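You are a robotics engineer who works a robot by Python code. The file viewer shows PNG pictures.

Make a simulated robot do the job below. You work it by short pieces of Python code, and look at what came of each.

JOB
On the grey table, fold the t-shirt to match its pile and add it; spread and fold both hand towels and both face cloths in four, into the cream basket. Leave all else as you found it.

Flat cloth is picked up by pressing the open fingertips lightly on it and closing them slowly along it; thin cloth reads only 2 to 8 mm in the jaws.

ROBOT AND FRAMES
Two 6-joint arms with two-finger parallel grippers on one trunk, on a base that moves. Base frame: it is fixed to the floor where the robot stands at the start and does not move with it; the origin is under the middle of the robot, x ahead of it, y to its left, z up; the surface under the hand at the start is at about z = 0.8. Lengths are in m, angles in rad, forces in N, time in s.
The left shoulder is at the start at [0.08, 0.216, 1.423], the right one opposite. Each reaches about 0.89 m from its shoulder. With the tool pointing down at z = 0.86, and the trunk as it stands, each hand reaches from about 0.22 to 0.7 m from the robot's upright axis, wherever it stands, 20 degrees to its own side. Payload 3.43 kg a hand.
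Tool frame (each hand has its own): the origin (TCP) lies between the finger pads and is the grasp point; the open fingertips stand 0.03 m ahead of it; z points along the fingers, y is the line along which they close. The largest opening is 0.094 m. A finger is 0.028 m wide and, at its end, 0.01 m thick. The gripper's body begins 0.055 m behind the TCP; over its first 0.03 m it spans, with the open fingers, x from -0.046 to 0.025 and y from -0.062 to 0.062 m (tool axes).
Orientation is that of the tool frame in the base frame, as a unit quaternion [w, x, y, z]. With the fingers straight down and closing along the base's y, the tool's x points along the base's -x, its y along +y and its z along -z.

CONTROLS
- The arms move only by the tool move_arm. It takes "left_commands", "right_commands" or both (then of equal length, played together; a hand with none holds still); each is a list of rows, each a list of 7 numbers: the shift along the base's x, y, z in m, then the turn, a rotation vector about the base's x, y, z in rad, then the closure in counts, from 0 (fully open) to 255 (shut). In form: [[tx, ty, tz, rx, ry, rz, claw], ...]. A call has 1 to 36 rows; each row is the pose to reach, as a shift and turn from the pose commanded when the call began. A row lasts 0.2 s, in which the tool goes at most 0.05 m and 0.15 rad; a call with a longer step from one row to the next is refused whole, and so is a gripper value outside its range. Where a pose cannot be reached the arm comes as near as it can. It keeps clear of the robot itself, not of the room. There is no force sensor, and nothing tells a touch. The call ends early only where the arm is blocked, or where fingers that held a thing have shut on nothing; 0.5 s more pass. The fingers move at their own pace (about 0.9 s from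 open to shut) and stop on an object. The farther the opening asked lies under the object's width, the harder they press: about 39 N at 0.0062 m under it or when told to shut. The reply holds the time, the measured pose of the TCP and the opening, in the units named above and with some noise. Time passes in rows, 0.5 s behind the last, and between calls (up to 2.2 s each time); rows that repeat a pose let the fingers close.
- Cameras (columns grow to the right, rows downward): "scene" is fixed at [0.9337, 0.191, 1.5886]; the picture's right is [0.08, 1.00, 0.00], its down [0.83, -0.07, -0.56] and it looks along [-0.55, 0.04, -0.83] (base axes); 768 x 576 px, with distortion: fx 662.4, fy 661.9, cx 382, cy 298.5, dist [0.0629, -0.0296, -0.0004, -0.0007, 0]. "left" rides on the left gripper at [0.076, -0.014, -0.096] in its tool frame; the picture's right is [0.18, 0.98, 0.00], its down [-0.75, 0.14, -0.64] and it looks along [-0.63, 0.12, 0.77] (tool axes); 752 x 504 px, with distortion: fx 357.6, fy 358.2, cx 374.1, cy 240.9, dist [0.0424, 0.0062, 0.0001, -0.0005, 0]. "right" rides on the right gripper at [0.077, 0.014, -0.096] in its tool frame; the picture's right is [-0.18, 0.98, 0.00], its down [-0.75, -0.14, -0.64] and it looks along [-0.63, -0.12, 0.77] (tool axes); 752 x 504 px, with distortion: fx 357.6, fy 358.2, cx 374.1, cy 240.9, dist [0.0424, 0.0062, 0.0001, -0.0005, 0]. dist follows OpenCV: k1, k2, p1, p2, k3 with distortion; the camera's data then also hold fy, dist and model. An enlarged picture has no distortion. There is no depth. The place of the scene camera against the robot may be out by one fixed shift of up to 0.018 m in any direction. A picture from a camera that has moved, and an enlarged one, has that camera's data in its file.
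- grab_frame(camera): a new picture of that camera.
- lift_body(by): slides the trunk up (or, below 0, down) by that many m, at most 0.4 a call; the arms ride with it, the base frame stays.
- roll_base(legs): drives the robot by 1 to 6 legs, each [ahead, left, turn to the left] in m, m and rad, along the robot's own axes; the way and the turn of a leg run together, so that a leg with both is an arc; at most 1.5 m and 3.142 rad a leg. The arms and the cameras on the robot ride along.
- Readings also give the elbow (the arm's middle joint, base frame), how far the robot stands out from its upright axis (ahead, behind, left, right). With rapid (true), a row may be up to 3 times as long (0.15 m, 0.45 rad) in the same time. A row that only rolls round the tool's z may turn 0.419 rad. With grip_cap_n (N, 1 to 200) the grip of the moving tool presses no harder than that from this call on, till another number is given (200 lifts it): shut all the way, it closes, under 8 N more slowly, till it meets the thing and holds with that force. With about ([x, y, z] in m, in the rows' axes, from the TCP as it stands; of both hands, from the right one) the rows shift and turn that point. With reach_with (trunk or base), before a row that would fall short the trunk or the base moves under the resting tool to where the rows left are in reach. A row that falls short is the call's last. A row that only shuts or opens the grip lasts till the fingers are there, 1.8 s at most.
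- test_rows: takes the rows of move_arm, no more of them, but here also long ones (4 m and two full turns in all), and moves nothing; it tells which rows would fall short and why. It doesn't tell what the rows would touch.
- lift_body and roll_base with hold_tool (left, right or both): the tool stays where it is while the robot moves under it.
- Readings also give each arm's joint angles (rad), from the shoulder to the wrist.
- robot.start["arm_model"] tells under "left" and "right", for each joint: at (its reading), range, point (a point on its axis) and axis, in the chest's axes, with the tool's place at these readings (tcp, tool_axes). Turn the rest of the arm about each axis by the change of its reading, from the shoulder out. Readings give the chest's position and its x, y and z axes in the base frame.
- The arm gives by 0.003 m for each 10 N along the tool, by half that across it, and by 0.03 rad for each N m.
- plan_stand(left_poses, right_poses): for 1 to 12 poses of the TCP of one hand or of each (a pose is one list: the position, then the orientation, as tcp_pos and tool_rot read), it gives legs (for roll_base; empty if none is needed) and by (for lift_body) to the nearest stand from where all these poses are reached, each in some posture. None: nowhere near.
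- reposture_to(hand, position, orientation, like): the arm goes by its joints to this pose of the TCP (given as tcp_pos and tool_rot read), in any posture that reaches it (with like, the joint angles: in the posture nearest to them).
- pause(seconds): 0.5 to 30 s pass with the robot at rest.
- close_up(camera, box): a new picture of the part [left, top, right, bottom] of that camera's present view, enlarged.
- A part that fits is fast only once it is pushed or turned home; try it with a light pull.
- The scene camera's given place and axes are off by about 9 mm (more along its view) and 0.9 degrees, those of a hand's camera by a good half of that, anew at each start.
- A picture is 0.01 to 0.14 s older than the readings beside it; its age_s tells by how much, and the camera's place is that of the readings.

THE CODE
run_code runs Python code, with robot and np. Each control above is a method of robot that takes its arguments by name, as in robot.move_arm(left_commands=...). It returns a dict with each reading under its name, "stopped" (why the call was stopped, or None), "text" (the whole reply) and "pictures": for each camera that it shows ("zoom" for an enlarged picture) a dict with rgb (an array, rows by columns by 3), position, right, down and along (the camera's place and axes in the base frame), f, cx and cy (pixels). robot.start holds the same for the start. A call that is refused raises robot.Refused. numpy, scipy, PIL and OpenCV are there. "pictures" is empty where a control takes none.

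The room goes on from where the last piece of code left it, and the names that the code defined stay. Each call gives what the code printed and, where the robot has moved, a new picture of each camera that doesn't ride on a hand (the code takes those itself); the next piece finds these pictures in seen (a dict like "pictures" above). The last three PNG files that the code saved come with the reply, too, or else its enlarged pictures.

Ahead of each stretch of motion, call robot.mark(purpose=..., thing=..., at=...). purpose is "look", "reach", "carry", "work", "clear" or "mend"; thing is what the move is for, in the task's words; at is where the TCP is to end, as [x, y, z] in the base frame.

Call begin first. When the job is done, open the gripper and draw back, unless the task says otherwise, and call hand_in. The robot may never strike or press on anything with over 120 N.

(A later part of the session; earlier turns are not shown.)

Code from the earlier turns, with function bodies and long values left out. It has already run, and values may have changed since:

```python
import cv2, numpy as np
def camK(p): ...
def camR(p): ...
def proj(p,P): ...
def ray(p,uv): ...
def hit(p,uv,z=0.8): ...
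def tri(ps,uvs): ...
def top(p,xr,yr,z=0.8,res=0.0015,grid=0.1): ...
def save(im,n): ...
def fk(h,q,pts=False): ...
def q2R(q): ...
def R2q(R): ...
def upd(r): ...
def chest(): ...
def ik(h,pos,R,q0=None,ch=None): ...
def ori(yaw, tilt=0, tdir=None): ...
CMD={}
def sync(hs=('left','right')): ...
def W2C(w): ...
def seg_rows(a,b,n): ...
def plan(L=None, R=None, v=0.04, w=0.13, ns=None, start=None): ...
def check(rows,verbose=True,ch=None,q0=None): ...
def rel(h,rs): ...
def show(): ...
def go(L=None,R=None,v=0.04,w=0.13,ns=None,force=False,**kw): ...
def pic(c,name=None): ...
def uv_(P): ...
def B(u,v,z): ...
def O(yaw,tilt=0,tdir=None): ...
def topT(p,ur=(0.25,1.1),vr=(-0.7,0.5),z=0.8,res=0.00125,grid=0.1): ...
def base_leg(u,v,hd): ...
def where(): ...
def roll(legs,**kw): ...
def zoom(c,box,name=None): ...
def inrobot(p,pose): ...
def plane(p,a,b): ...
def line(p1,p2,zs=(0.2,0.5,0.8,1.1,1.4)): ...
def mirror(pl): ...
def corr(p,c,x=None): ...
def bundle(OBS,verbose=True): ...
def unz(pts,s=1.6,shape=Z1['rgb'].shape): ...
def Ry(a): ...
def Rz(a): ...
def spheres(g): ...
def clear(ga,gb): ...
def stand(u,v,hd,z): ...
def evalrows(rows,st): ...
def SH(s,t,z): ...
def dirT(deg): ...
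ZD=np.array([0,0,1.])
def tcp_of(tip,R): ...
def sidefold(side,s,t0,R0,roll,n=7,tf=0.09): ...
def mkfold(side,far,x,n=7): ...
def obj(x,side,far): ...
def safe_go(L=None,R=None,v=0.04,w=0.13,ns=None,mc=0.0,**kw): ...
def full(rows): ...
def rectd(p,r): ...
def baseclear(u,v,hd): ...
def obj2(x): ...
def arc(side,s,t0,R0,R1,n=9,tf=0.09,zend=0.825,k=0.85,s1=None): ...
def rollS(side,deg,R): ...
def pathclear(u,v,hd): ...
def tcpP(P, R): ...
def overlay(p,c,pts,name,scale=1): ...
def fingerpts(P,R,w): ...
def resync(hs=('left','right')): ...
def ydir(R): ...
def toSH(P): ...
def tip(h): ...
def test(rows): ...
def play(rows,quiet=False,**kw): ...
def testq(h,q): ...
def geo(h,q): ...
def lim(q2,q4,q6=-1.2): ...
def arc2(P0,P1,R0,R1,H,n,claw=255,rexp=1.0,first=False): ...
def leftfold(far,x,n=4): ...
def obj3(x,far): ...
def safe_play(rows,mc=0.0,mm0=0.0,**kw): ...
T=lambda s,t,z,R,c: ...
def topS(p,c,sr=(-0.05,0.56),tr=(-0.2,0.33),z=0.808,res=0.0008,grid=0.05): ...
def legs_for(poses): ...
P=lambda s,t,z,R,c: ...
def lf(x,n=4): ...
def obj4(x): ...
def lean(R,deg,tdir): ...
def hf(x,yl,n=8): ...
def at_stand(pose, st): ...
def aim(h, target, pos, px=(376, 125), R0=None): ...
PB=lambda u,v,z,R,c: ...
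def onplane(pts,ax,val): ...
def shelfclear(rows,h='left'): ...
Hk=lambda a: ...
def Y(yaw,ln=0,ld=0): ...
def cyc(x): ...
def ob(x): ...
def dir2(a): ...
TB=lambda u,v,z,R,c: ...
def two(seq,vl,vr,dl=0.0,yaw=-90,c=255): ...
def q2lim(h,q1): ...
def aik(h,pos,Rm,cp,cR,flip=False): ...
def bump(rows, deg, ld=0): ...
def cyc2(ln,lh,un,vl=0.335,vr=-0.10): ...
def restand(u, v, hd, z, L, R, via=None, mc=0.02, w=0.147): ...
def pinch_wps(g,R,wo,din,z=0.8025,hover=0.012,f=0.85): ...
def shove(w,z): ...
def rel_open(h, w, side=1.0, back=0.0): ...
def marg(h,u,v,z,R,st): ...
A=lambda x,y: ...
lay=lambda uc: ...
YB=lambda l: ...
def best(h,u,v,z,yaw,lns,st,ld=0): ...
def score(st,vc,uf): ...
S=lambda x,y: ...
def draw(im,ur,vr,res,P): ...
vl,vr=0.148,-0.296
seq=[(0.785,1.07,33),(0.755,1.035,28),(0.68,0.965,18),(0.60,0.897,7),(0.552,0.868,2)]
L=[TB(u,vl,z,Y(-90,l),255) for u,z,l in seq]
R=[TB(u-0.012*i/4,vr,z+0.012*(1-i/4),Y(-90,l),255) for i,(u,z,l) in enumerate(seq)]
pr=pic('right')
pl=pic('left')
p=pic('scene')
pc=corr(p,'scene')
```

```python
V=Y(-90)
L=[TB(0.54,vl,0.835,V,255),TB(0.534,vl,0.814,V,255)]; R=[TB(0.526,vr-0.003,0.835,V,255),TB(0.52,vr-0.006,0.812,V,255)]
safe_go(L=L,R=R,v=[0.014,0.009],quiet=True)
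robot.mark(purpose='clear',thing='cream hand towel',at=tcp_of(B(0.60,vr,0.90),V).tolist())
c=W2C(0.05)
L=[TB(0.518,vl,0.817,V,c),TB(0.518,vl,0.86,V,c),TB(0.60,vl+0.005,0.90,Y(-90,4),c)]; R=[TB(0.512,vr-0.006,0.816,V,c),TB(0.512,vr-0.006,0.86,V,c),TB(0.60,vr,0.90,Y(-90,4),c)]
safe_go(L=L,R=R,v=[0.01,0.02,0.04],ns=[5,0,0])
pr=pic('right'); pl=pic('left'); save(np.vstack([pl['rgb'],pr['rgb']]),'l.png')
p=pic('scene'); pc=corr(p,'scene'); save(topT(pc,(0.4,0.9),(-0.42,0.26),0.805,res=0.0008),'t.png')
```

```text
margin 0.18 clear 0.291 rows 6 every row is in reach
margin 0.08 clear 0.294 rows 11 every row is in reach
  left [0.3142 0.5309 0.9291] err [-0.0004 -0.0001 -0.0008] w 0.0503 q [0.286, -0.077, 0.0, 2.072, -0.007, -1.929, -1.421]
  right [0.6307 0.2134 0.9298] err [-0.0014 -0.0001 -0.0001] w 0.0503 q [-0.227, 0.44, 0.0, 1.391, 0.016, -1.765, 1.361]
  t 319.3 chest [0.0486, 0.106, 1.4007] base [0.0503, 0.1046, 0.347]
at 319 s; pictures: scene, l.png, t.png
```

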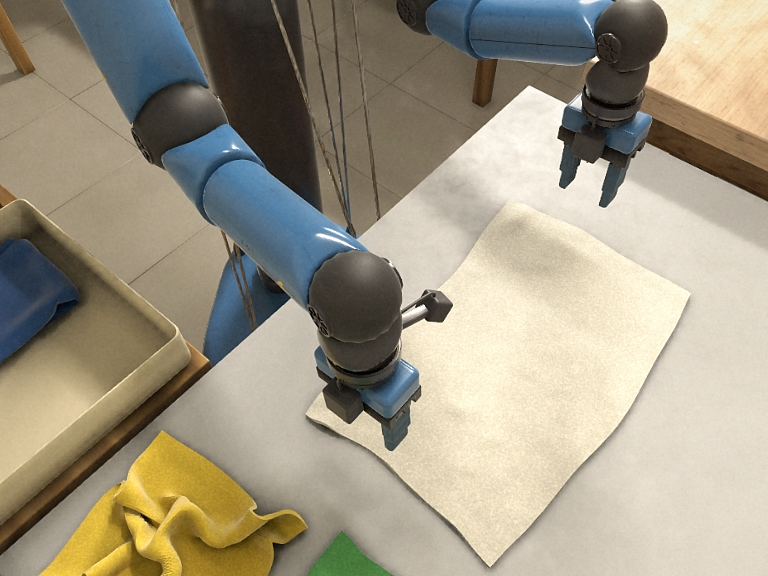

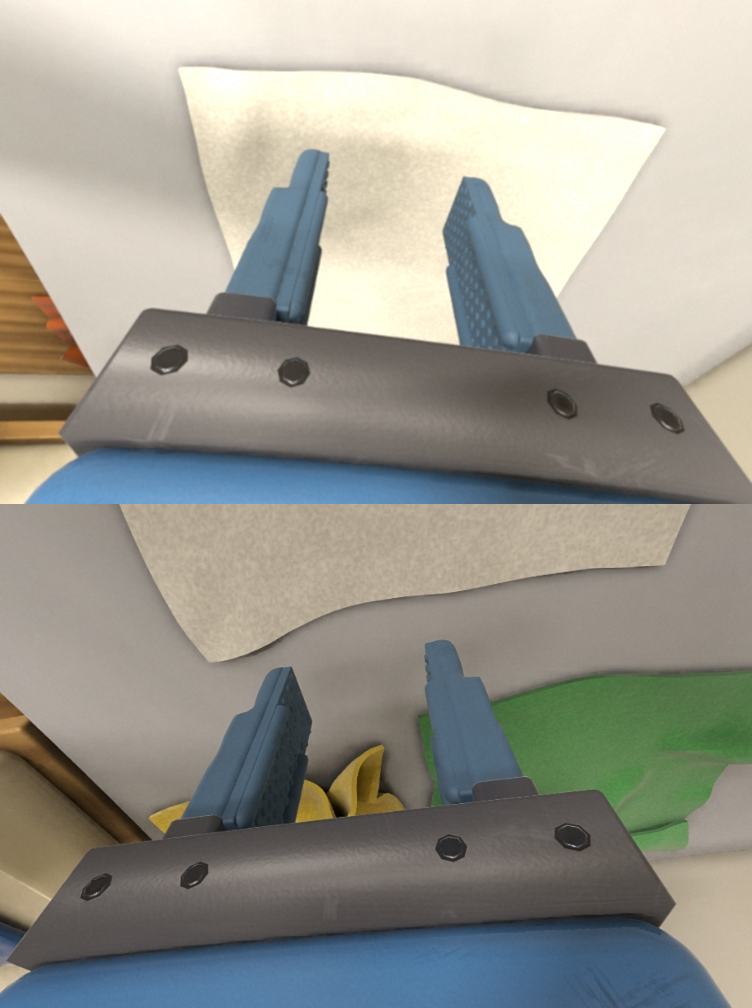

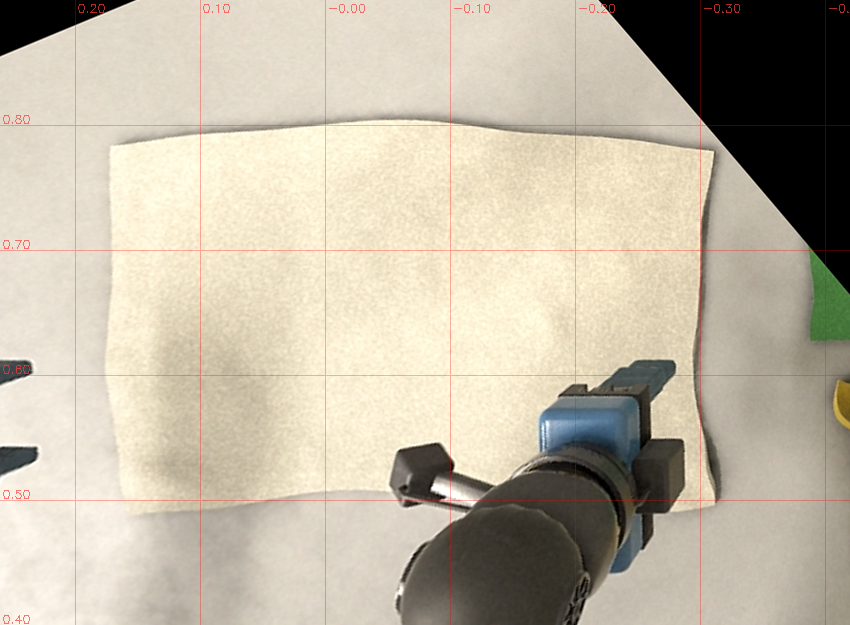

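```python
gl=(0.6365,0.154); gr=(0.632,-0.279); c=W2C(0.046)
robot.mark(purpose='reach',thing='cream hand towel',at=tcp_of(B(*gr,0.8025),V).tolist())
L=[PB(*gl,0.83,V,c),PB(*gl,0.812,V,c),PB(*gl,0.8025,V,c),(None,None,255),(None,None,255)]
R=[PB(*gr,0.83,V,c),PB(*gr,0.812,V,c),PB(*gr,0.8025,V,c),(None,None,255),(None,None,255)]
safe_go(L=L,R=R,v=[0.03,0.018,0.005,1,1],ns=[0,0,0,7,2])
pr=pic('right'); pl=pic('left'); save(np.vstack([pl['rgb'],pr['rgb']]),'l.png')
```

```text
margin 0.13 clear 0.278 rows 15 every row is in reach
  left [0.3415 0.5598 0.834 ] err [0.0003 0.0008 0.0015] w 0.0043 q [0.309, 0.03, 0.0, 1.655, -0.002, -1.686, -1.44]
  right [0.6431 0.2495 0.8342] err [-0.0011 -0.0001  0.0017] w 0.0062 q [-0.276, 0.62, 0.0, 0.787, 0.0, -1.403, 1.408]
  t 328.5 chest [0.048, 0.1057, 1.4007] base [0.0503, 0.1046, 0.347]
at 329 s; pictures: scene, l.png
```

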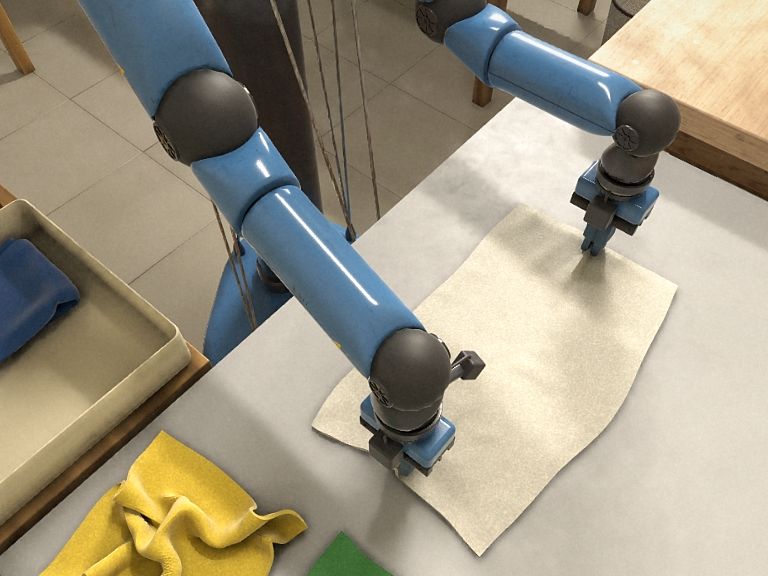

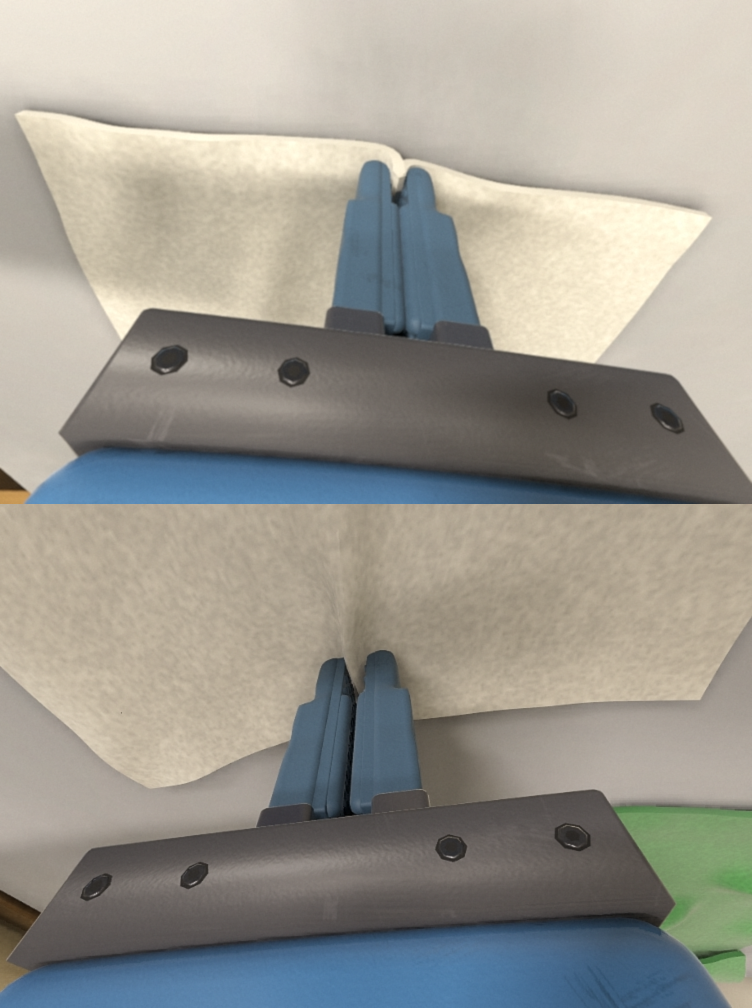

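```python
vl,vr=0.160,-0.288
robot.mark(purpose='work',thing='cream hand towel',at=tcp_of(B(0.71,vr,0.972),Y(-90,16)).tolist())
L=[TB(0.637,0.157,0.85,Y(-90,2),255),TB(0.645,vl,0.93,Y(-90,10),255),TB(0.67,vl,0.965,Y(-90,15),255),TB(0.71,vl,0.972,Y(-90,16),255)]
R=[TB(0.633,-0.284,0.85,Y(-90,2),255),TB(0.642,vr,0.93,Y(-90,10),255),TB(0.67,vr,0.965,Y(-90,15),255),TB(0.71,vr,0.972,Y(-90,16),255)]
safe_go(L=L,R=R,v=[0.018,0.022,0.022,0.02])
pr=pic('right'); pl=pic('left'); save(np.vstack([pl['rgb'],pr['rgb']]),'l.png'); z=zoom('scene',(380,200,768,576),'z.png')
```

```text
margin 0.09 clear 0.281 rows 12 every row is in reach
  left [0.3836 0.6094 1.0002] err [ 0.0005  0.0001 -0.0006] w 0.0043 q [0.328, 0.154, 0.0, 2.019, -0.03, -1.899, -1.475]
  right [0.6985 0.2916 1.0001] err [-0.0013 -0.001  -0.0007] w 0.0043 q [-0.262, 0.651, 0.0, 1.234, 0.049, -1.611, 1.401]
  t 331.5 chest [0.0488, 0.1061, 1.4007] base [0.0503, 0.1046, 0.347]
at 332 s; pictures: scene, l.png, z.png
```

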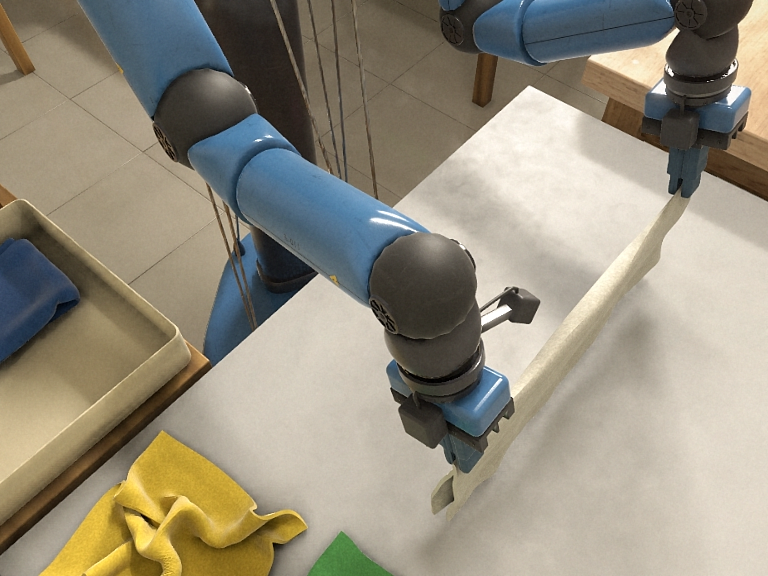

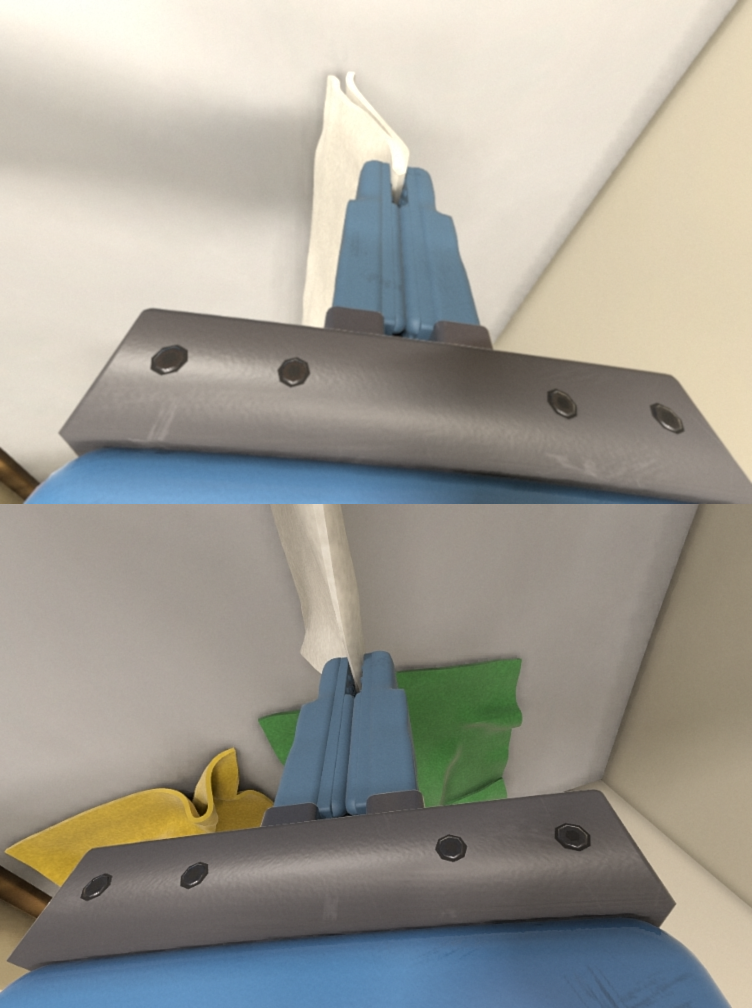

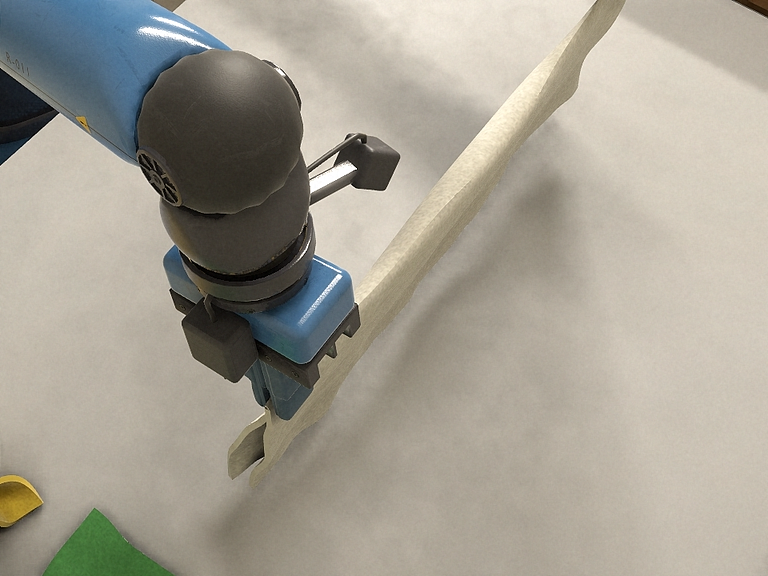

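```python
robot.mark(purpose='work',thing='cream hand towel',at=tcp_of(B(0.56,vr,0.82),Y(-90,35)).tolist())
seq=[(0.712,0.946,17,0),(0.672,0.918,21,0),(0.615,0.868,28,0),(0.575,0.834,33,0),(0.562,0.819,35,0)]
L,R=two(seq,vl-0.001,vr+0.001)
safe_go(L=L,R=R,v=[0.015,0.018,0.02,0.018,0.012])
pr=pic('right'); pl=pic('left'); save(np.vstack([pl['rgb'],pr['rgb']]),'l.png')
p=pic('scene'); pc=corr(p,'scene'); save(topT(pc,(0.45,0.8),(-0.42,0.26),0.808,res=0.0008),'t.png')
```

```text
margin 0.16 clear 0.291 rows 15 every row is in reach
  left [0.2727 0.4978 0.8425] err [-0.0001  0.0001 -0.0011] w 0.0043 q [0.171, -0.541, 0.0, 2.039, -0.192, -0.911, -1.229]
  right [0.5866 0.1814 0.8424] err [-0.0016 -0.0009 -0.0012] w 0.0043 q [-0.155, -0.016, 0.0, 1.62, 0.188, -1.023, 1.234]
  t 336.3 chest [0.049, 0.1064, 1.4007] base [0.0503, 0.1046, 0.347]
at 336 s; pictures: scene, l.png, t.png
```

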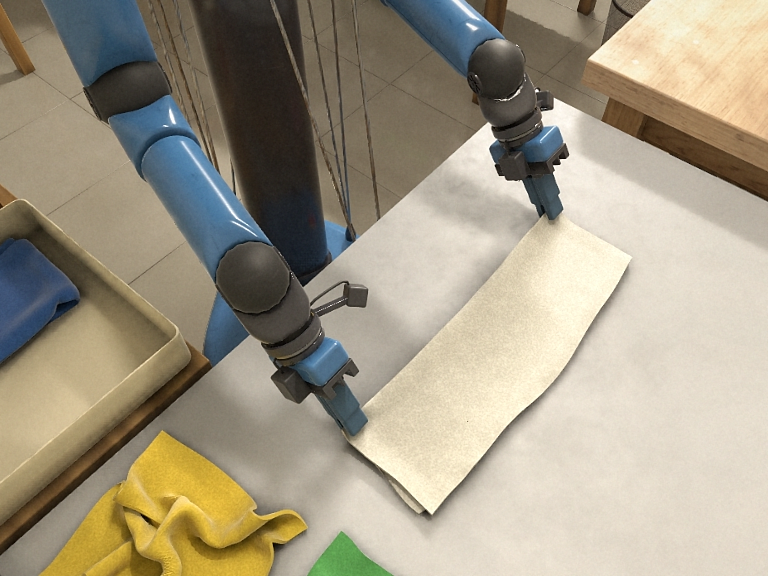

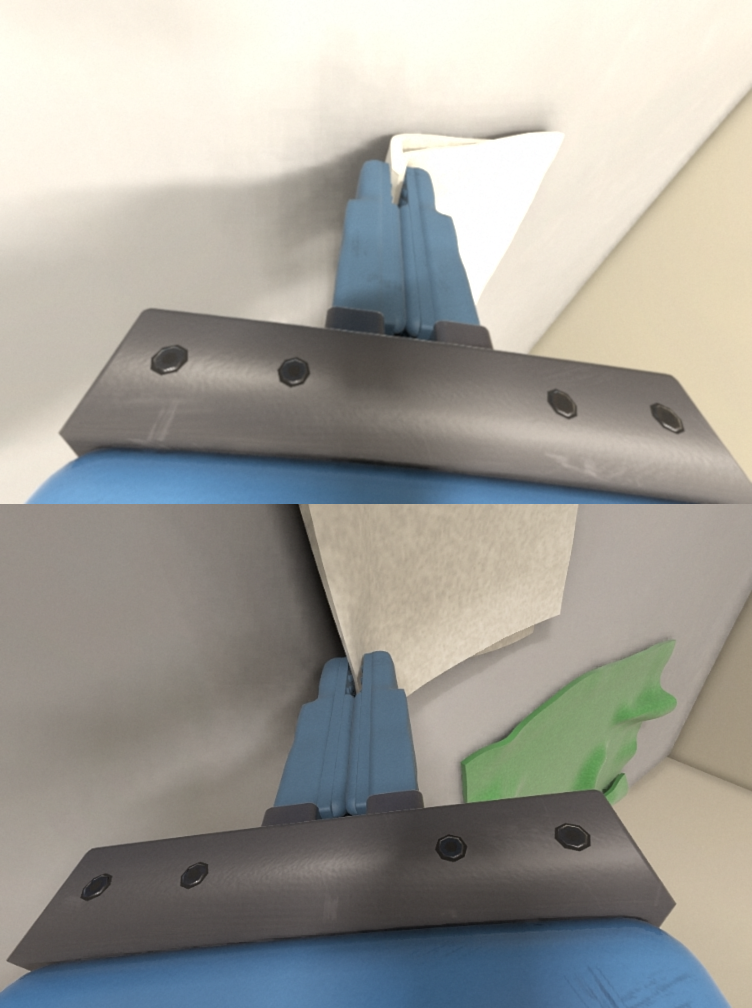

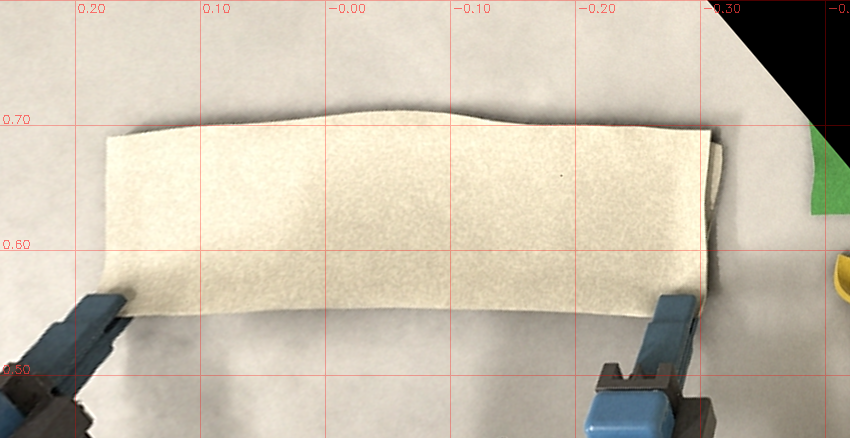

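```python
robot.mark(purpose='clear',thing='cream hand towel',at=tcp_of(B(0.59,-0.16,0.90),Y(-35,10)).tolist())
pL=rel_open('left',0.036,side=0.6); pR=rel_open('right',0.036,side=0.6)
L=[pL,(pL[0]+ZD*0.03-CMD['left'][1].apply([0,0,0.02]),None,None),TB(0.54,0.19,0.92,Y(-85,33),W2C(0.042)),TB(0.55,0.22,0.96,Y(-85,32),W2C(0.042))]
R=[pR,(pR[0]+ZD*0.03-CMD['right'][1].apply([0,0,0.02]),None,None),TB(0.56,-0.24,0.90,Y(-65,22),W2C(0.05)),TB(0.59,-0.16,0.90,Y(-35,10),W2C(0.06))]
safe_go(L=L,R=R,v=[0.01,0.02,0.04,0.04],w=0.147,ns=[4,0,0,0])
p=pic('scene'); pc=corr(p,'scene'); save(topT(pc,(0.45,0.8),(-0.42,0.26),0.808,res=0.0008),'t.png')
z=zoom('scene',(330,410,490,530),'z.png'); pr=pic('right'); pl=pic('left'); save(np.vstack([pl['rgb'],pr['rgb']]),'l.png')
```

```text
margin -0.25 clear 0.258 rows 15 left hand would fall short: row 10, 11, 12, 13, 14, 15 (row 10: the arm would meet the robot's body; short by 0.011 m and 0.017 rad; no clear posture reaches the last pose from here; it does with the base 0.0 m ahead and 0.1 to the left; it does with the tool turned by [-0.035, 0.244, 0.087] rad abo
9 [ 0.3  -0.61  0.    2.36 -0.08 -1.18 -1.36] -0.05 [-0.26  0.07  0.    1.82  0.08 -1.45  1.07] 0.55 0.283
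10 [ 0.35 -0.62  0.    2.41 -0.05 -1.22 -1.39] -0.12 [-0.3   0.1   0.    1.82  0.05 -1.54  1.01] 0.47 0.281
11 [ 0.41 -0.6   0.    2.43 -0.02 -1.26 -1.45] -0.17 [-0.36  0.15  0.    1.77  0.04 -1.59  0.93] 0.42 0.275
12 [ 0.46 -0.58  0.    2.46  0.01 -1.31 -1.51] -0.22 [-0.4   0.2   0.    1.71  0.02 -1.64  0.84] 0.37 0.269
13 [ 0.51 -0.56  0.    2.48  0.04 -1.36 -1.55] -0.25 [-0.45  0.26  0.    1.65  0.01 -1.68  0.76] 0.33 0.263
14 [ 0.56 -0.54  0.    2.51  0.06 -1.41 -1.59] -0.24 [-0.5   0.31  0.    1.58 -0.01 -1.71  0.67] 0.29 0.258
Traceback (most recent call last):
  File "code153", line 5, in <module>
    safe_go(L=L,R=R,v=[0.01,0.02,0.04,0.04],w=0.147,ns=[4,0,0,0])
    ~~~~~~~^^^^^^^^^^^^^^^^^^^^^^^^^^^^^^^^^^^^^^^^^^^^^^^^^^^^^^
  File "code22", line 3, in safe_go
    rows=plan(L,R,v,w,ns); return safe_play(rows,mc=mc,**kw)
                                  ~~~~~~~~~^^^^^^^^^^^^^^^^^
  File "code35", line 10, in safe_play
    raise RuntimeError('bad plan')
RuntimeError: bad plan
at 336 s; pictures: scene
```

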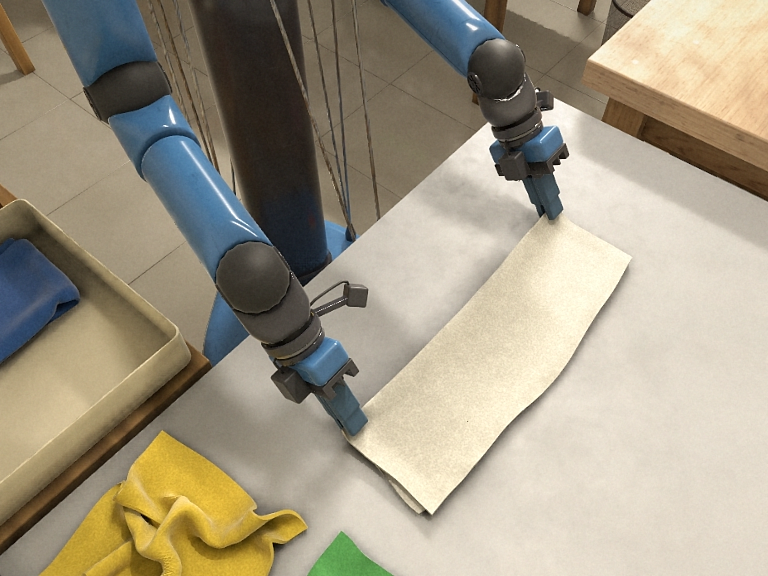

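```python
L=[pL,(pL[0]+ZD*0.03-CMD['left'][1].apply([0,0,0.02]),None,None),TB(0.58,0.18,0.91,Y(-88,26),W2C(0.042)),TB(0.62,0.21,0.95,Y(-88,22),W2C(0.042))]
safe_go(L=L,R=R,v=[0.01,0.02,0.04,0.04],w=0.147,ns=[4,0,0,0])
p=pic('scene'); pc=corr(p,'scene'); save(topT(pc,(0.45,0.8),(-0.42,0.26),0.808,res=0.0008),'t.png')
z=zoom('scene',(330,410,490,530),'z.png'); pr=pic('right'); pl=pic('left'); save(np.vstack([pl['rgb'],pr['rgb']]),'l.png')
```

```text
margin 0.11 clear 0.257 rows 15 every row is in reach
  left [0.2812 0.5788 0.9769] err [-0.0008 -0.0002 -0.0009] w 0.0421 q [0.473, -0.199, 0.0, 2.299, 0.014, -1.712, -1.567]
  right [0.525  0.2997 0.9288] err [-0.0016 -0.0007 -0.0007] w 0.0601 q [-0.503, 0.309, 0.0, 1.578, -0.01, -1.716, 0.67]
  t 339.8 chest [0.0486, 0.1057, 1.4007] base [0.0503, 0.1046, 0.347]
at 340 s; pictures: scene, t.png, z.png, l.png
```

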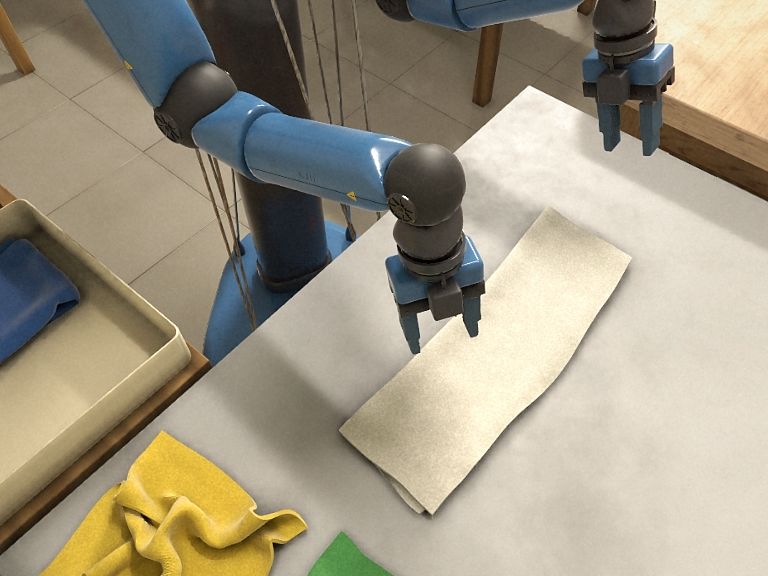

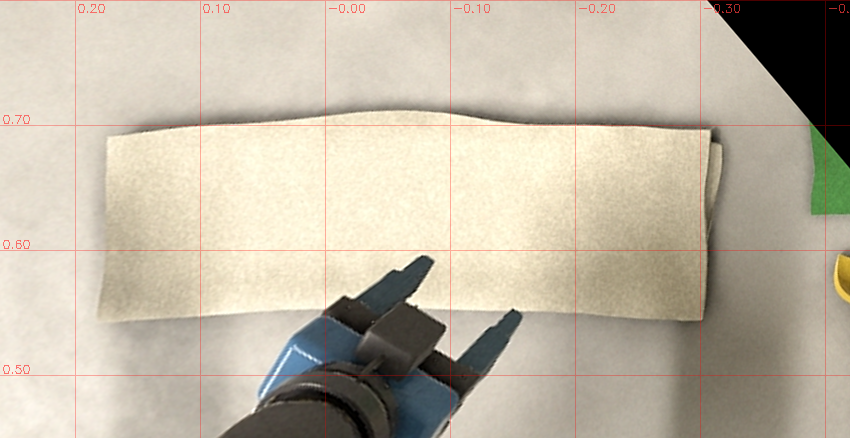

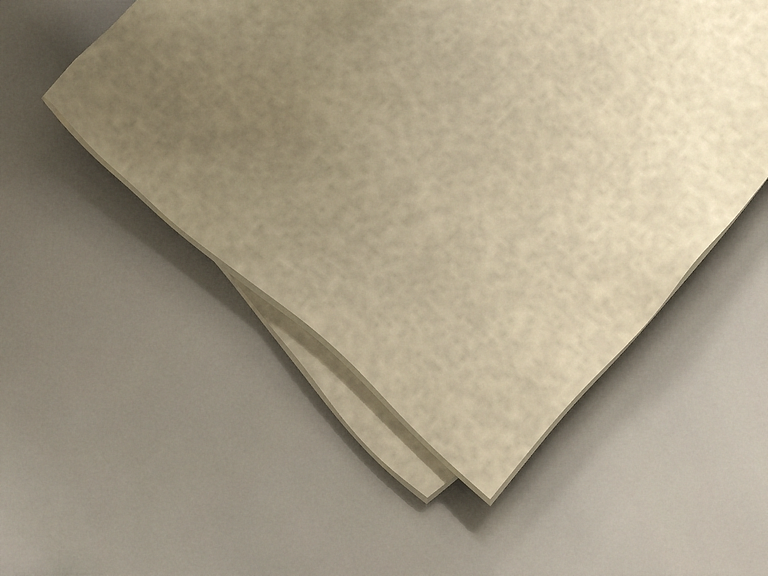

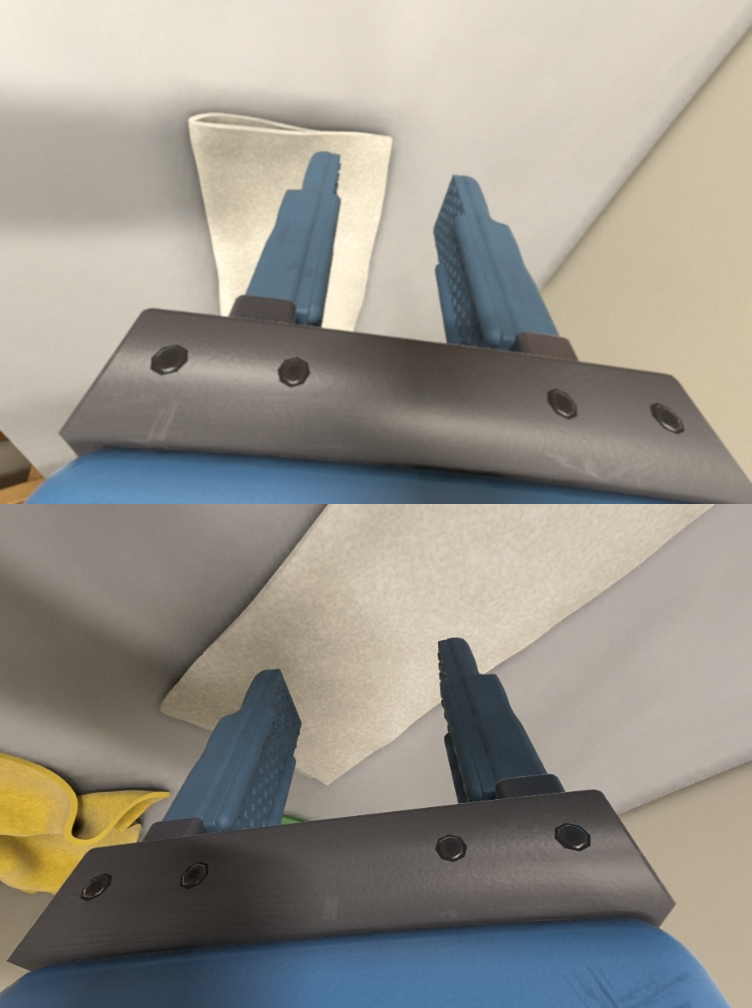

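```python
st=(chest()[0]*[1,1,0]+[0,0,1.5],chest()[1])
layB=lambda uc:[(uc,-0.58,1.10,42,-90),(uc,-0.612,1.045,45,-90),(uc,-0.52,0.945,37,-90),(uc,-0.407,0.836,25,-90),(uc,-0.407,0.87,25,-90)]
for yw in(0,-180): print(yw,[round(float(marg('right',a,b,z_,Y(yw,l,d),st)),2) for a,b,z_,l,d in layB(0.24)])
print(marg('right',0.626,-0.0675,1.07,Y(0),st))
g=(0.626,-0.0675); R0=Y(0.3)
robot.mark(purpose='reach',thing='cream hand towel',at=tcp_of(B(*g,0.8055),R0).tolist())
c=W2C(0.06)
R=[PB(0.618,-0.09,0.86,Y(-8,2),c),PB(*g,0.822,R0,c),PB(*g,0.8055,R0,c),(None,None,255),(None,None,255)]
safe_go(R=R,v=[0.04,0.025,0.006,1,1],w=0.147,ns=[0,0,0,9,2])
pr=pic('right','r.png')
```

```text
0 [0.17, 0.14, 0.05, 0.23, 0.21]
-180 [0.17, 0.14, 0.05, 0.23, 0.21]
0.07116023248447889
margin 0.14 clear 0.183 rows 20 every row is in reach
  left [0.2812 0.5791 0.9769] err [-0.0008  0.0001 -0.0009] w 0.0421 q [0.473, -0.199, 0.0, 2.299, 0.012, -1.712, -1.567]
  right [0.4895 0.3948 0.8374] err [-0.0009 -0.0001  0.0019] w 0.0097 q [-0.661, 0.62, 0.0, 0.799, 0.0, -1.417, 0.216]
  t 347.9 chest [0.0482, 0.1061, 1.4007] base [0.0503, 0.1046, 0.347]
at 348 s; pictures: scene, r.png
```

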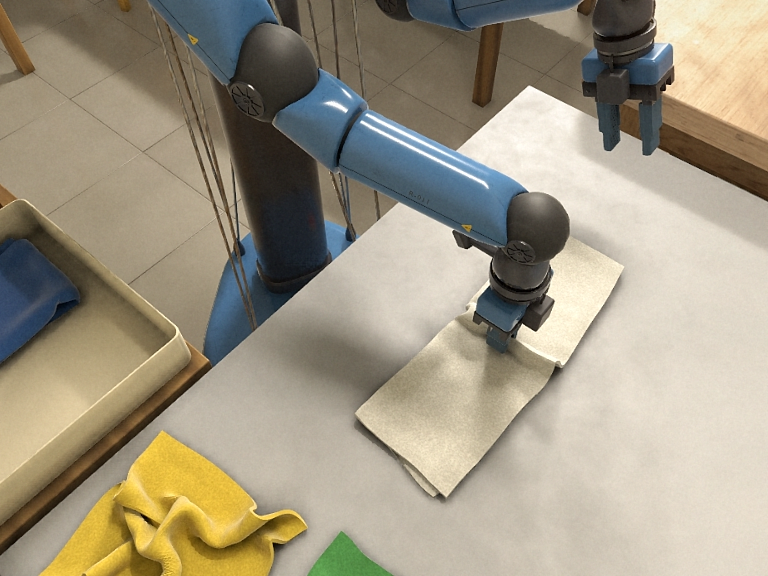

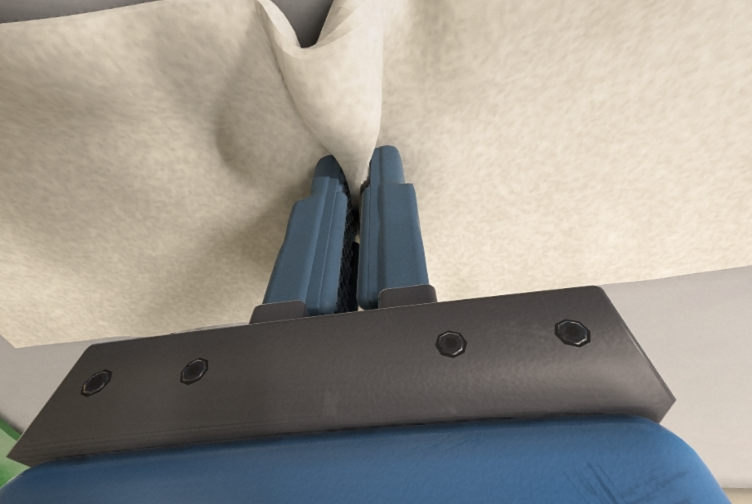

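```python
robot.mark(purpose='work',thing='cream hand towel',at=tcp_of(B(*g,1.07),R0).tolist())
r=robot.lift_body(by=0.10); upd(r); sync()
safe_go(R=[TB(*g,1.07,R0,255)],v=0.025)
z=zoom('scene',(400,100,700,460),'z.png'); pr=pic('right'); pl=pic('left'); save(np.vstack([pl['rgb'],pr['rgb']]),'l.png')
```

```text
margin 0.07 clear 0.160 rows 7 every row is in reach
  left [0.2818 0.5792 1.0766] err [0.0001 0.0001 0.0001] w 0.0421 q [0.471, -0.197, 0.0, 2.3, 0.012, -1.716, -1.567]
  right [0.4898 0.394  1.1   ] err [-0.0006 -0.0009  0.    ] w 0.0097 q [-0.661, 0.613, 0.0, 1.328, 0.0, -1.943, 0.216]
  t 351.8 chest [0.0489, 0.1065, 1.4998] base [0.0503, 0.1046, 0.347]
at 352 s; pictures: scene, z.png, l.png
```

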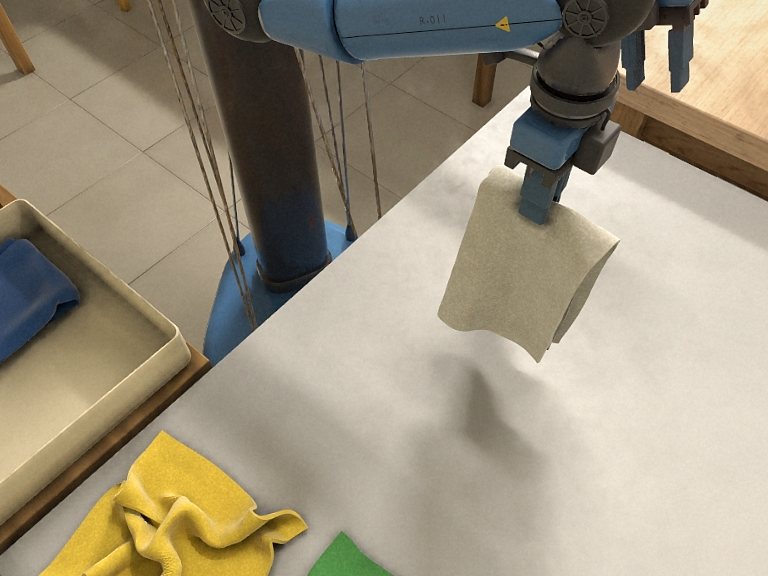

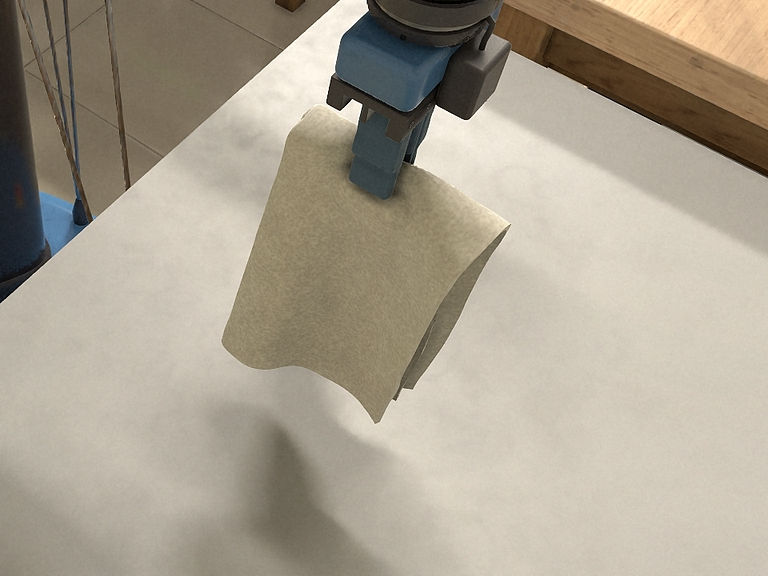

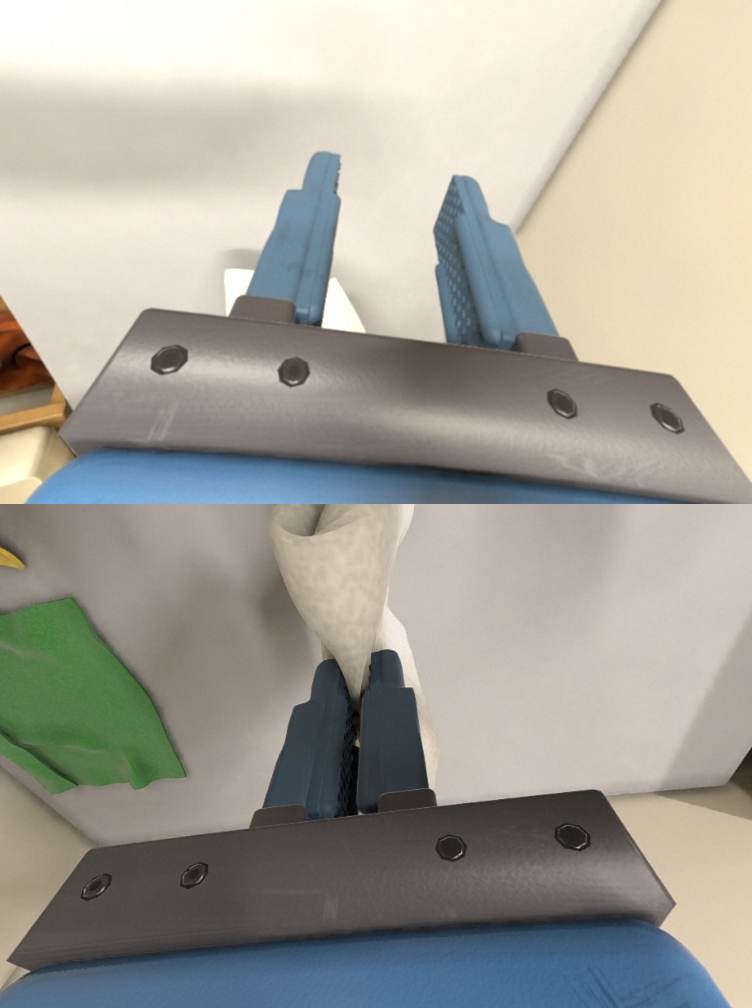

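```python
uc=0.241
robot.mark(purpose='carry',thing='cream hand towel',at=tcp_of(B(uc,-0.407,0.836),YB(25)).tolist())
R=[TB(0.61,-0.22,1.11,Y(-55,8,20),255),TB(0.48,-0.42,1.125,Y(-115,21,-28),255),TB(0.31,-0.535,1.125,Y(-165,35,-75),255),TB(uc,-0.575,1.11,YB(41),255)]
safe_go(R=R,v=0.035,w=0.147)
pr=pic('right','r.png'); z=zoom('scene',(0,250,260,560),'z.png')
save(topT(corr(pr,'right'),(0.05,0.4),(-0.72,-0.32),0.885,res=0.0007,grid=0.05),'t.png')
```

```text
margin -0.02 clear 0.187 rows 25 right hand would fall short: row 7, 8, 9, 10, 25 (row 7: joint 5 at its end (1 is at the shoulder); short by 0.024 m and 0.14 rad; another posture of the arm reaches the last pose; with reach_with the robot looks for a place from which the rows are in reach)
4 [ 0.47 -0.2   0.    2.3   0.01 -1.72 -1.57] 0.16 [-0.44  0.52  0.    1.59  0.05 -2.01  0.71] -0.01 0.271
5 [ 0.47 -0.2   0.    2.3   0.01 -1.72 -1.57] 0.16 [-0.4   0.5   0.    1.62  0.06 -2.02  0.81] -0.01 0.285
6 [ 0.47 -0.2   0.    2.3   0.01 -1.72 -1.57] 0.16 [-0.35  0.5   0.    1.66  0.07 -2.03  0.91] -0.02 0.294
7 [ 0.47 -0.2   0.    2.3   0.01 -1.72 -1.57] 0.16 [-0.3   0.45  0.    1.75  0.06 -2.03  0.98] -0.02 0.299
8 [ 0.47 -0.2   0.    2.3   0.01 -1.72 -1.57] 0.16 [-0.25  0.4   0.    1.83  0.06 -2.03  1.06] -0.02 0.304
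9 [ 0.47 -0.2   0.    2.3   0.01 -1.72 -1.57] 0.16 [-0.2   0.36  0.    1.9   0.05 -2.03  1.13] -0.02 0.309
10 [ 0.47 -0.2   0.    2.3   0.01 -1.72 -1.57] 0.16 [-0.14  0.32  0.    1.96  0.05 -2.02  1.2 ] -0.01 0.313
Traceback (most recent call last):
  File "code157", line 4, in <module>
    safe_go(R=R,v=0.035,w=0.147)
    ~~~~~~~^^^^^^^^^^^^^^^^^^^^^
  File "code22", line 3, in safe_go
    rows=plan(L,R,v,w,ns); return safe_play(rows,mc=mc,**kw)
                                  ~~~~~~~~~^^^^^^^^^^^^^^^^^
  File "code35", line 10, in safe_play
    raise RuntimeError('bad plan')
RuntimeError: bad plan
at 353 s; pictures: scene
```

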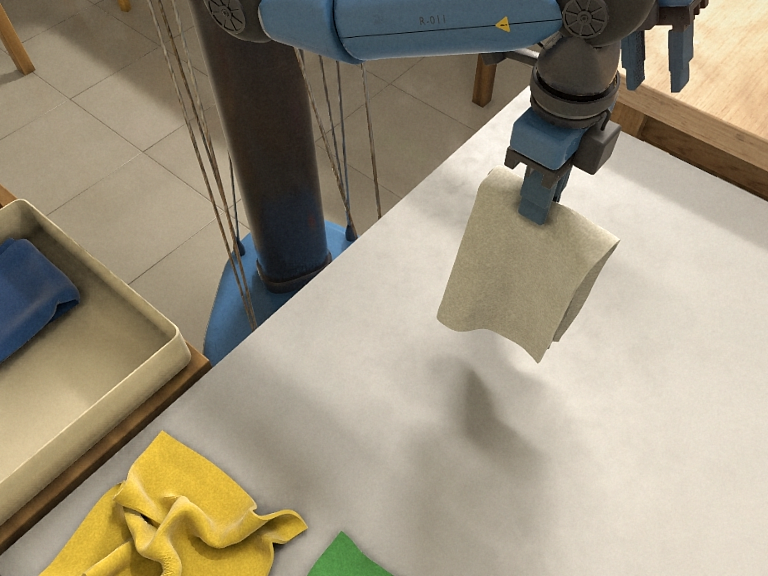

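```python
car=[TB(0.63,-0.22,1.095,Y(-55,12,15),255),TB(0.50,-0.43,1.12,Y(-115,24,-30),255),TB(0.32,-0.54,1.12,Y(-165,32,-72),255),TB(uc,-0.575,1.11,YB(35),255)]
for l0 in(41,35,30):
    car[-1]=TB(uc,-0.575,1.11,YB(l0),255)
    lay_=[TB(uc,-0.612,1.045,YB(l0+3),255),TB(uc,-0.585,1.012,YB(l0),255),TB(uc,-0.52,0.945,YB(l0-6),255),TB(uc,-0.46,0.895,YB(25),255),TB(uc,-0.407,0.836,YB(23),255)]
    rows=plan(R=car+lay_,v=0.06,w=0.3); print(l0,len(rows['right']),np.round(evalrows(full(rows),chest()),2),test(rows)[:400])
```

```text
41 24 [0.05 0.21] right hand would fall short: row 15 (row 15: joint 5 at its end (1 is at the shoulder); short by 0.029 m and 4.451 rad; another posture of the arm reaches the last pose; with reach_with the robot looks for a place from which the rows are in reach)
35 24 [0.05 0.21] right hand would fall short: row 15 (row 15: joint 5 at its end (1 is at the shoulder); short by 0.03 m and 4.503 rad; another posture of the arm reaches the last pose; with reach_with the robot looks for a place from which the rows are in reach)
30 24 [0.04 0.21] right hand would fall short: row 15 (row 15: joint 5 at its end (1 is at the shoulder); short by 0.031 m and 4.538 rad; another posture of the arm reaches the last pose; with reach_with the robot looks for a place from which the rows are in reach)
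at 354 s; pictures: scene
```

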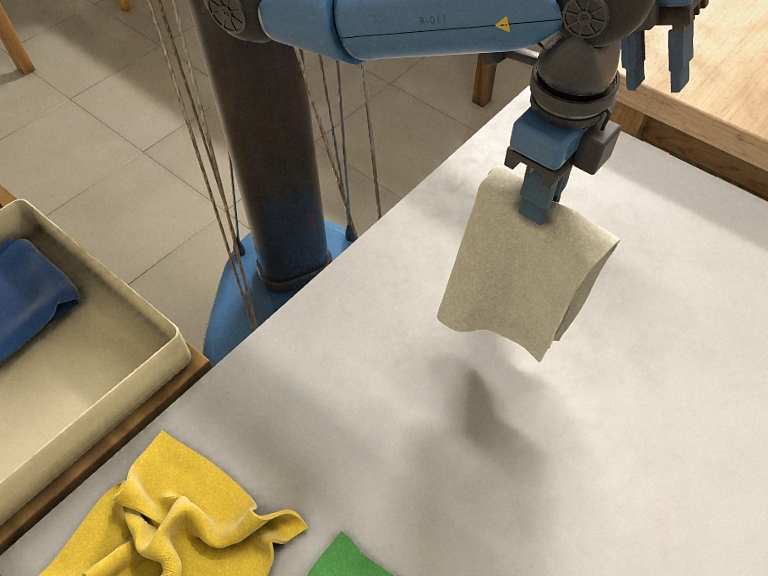

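```python
car[2]=TB(0.29,-0.552,1.118,Y(-170,34,-80),255)
safe_go(R=car[:3],v=0.035,w=0.147)
pr=pic('right','r.png'); z=zoom('scene',(0,250,260,560),'z.png')
save(topT(corr(pr,'right'),(0.05,0.4),(-0.72,-0.32),0.895,res=0.0007,grid=0.05),'t.png')
```

```text
margin 0.06 clear 0.187 rows 22 every row is in reach
  left [0.2819 0.5791 1.0767] err [0.0002 0.     0.0002] w 0.0421 q [0.471, -0.197, 0.0, 2.302, 0.012, -1.716, -1.567]
  right [ 0.5813 -0.1755  1.1432] err [-0.0003  0.0001  0.0003] w 0.009 q [0.482, -0.03, 0.0, 2.302, -0.265, -1.726, 1.93]
  t 359.2 chest [0.0491, 0.1063, 1.4998] base [0.0503, 0.1045, 0.347]
at 360 s; pictures: scene, r.png, z.png, t.png
```

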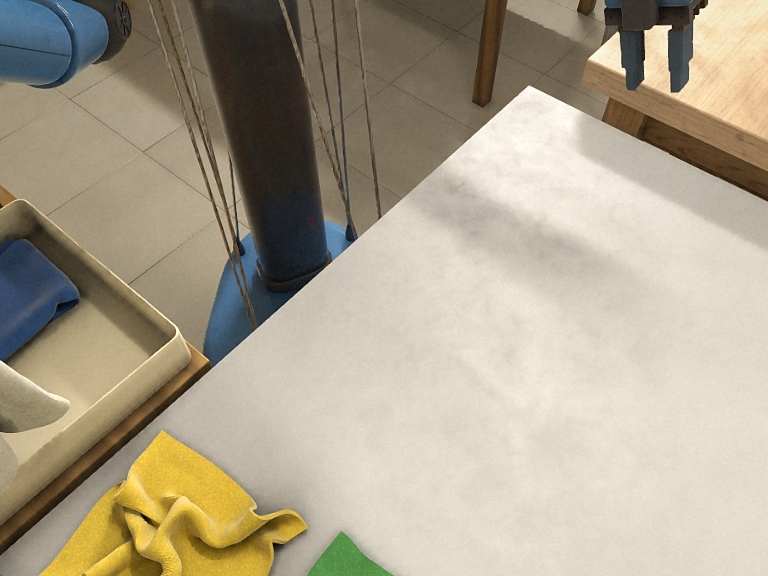

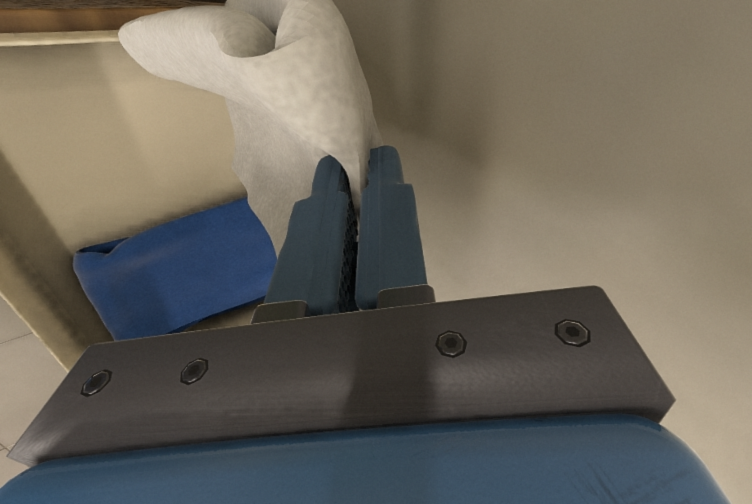

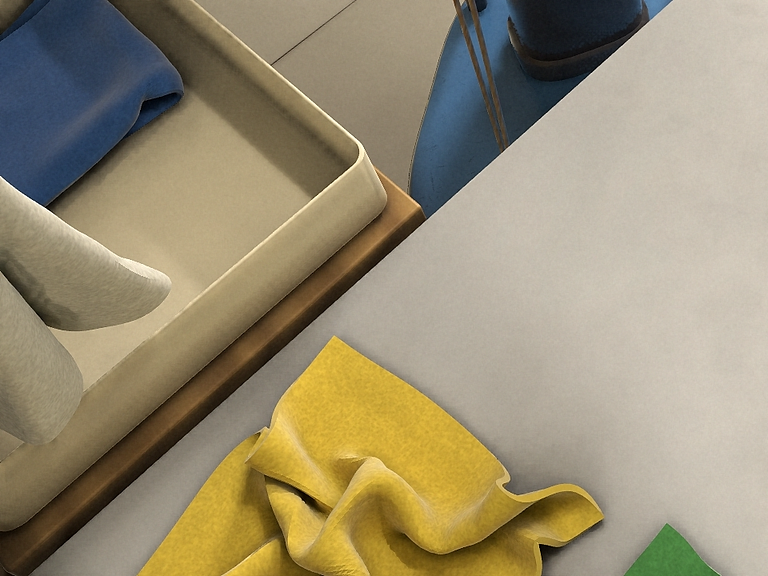

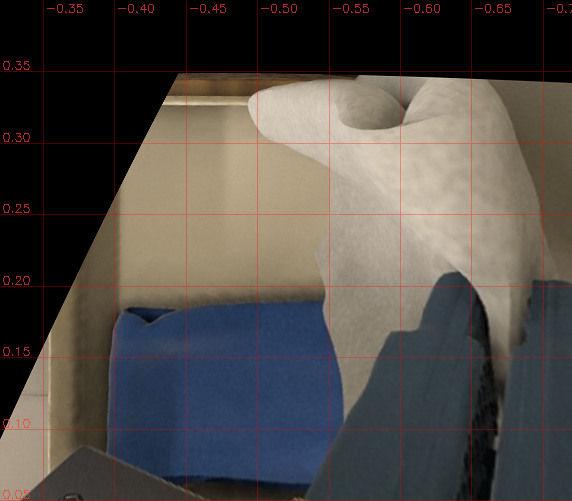

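```python
uc=0.239
R=[TB(uc,-0.578,1.10,YB(38),255),TB(uc,-0.615,1.048,YB(41),255),TB(uc,-0.58,1.014,YB(39),255),TB(uc,-0.53,0.965,YB(34),255)]
safe_go(R=R,v=[0.022,0.018,0.016,0.018],w=0.147)
pr=pic('right','r.png'); z=zoom('scene',(0,250,260,560),'z.png')
```

```text
margin 0.04 clear 0.276 rows 14 every row is in reach
  left [0.2819 0.579  1.0767] err [ 0.0002 -0.0001  0.0002] w 0.0421 q [0.471, -0.197, 0.0, 2.302, 0.012, -1.716, -1.567]
  right [ 0.5318 -0.1944  0.9899] err [-0.0001 -0.0005  0.    ] w 0.009 q [0.518, -0.274, 0.0, 2.021, -0.342, -1.26, 2.208]
  t 365.4 chest [0.0491, 0.1062, 1.4998] base [0.0503, 0.1046, 0.347]
at 366 s; pictures: scene, r.png, z.png
```

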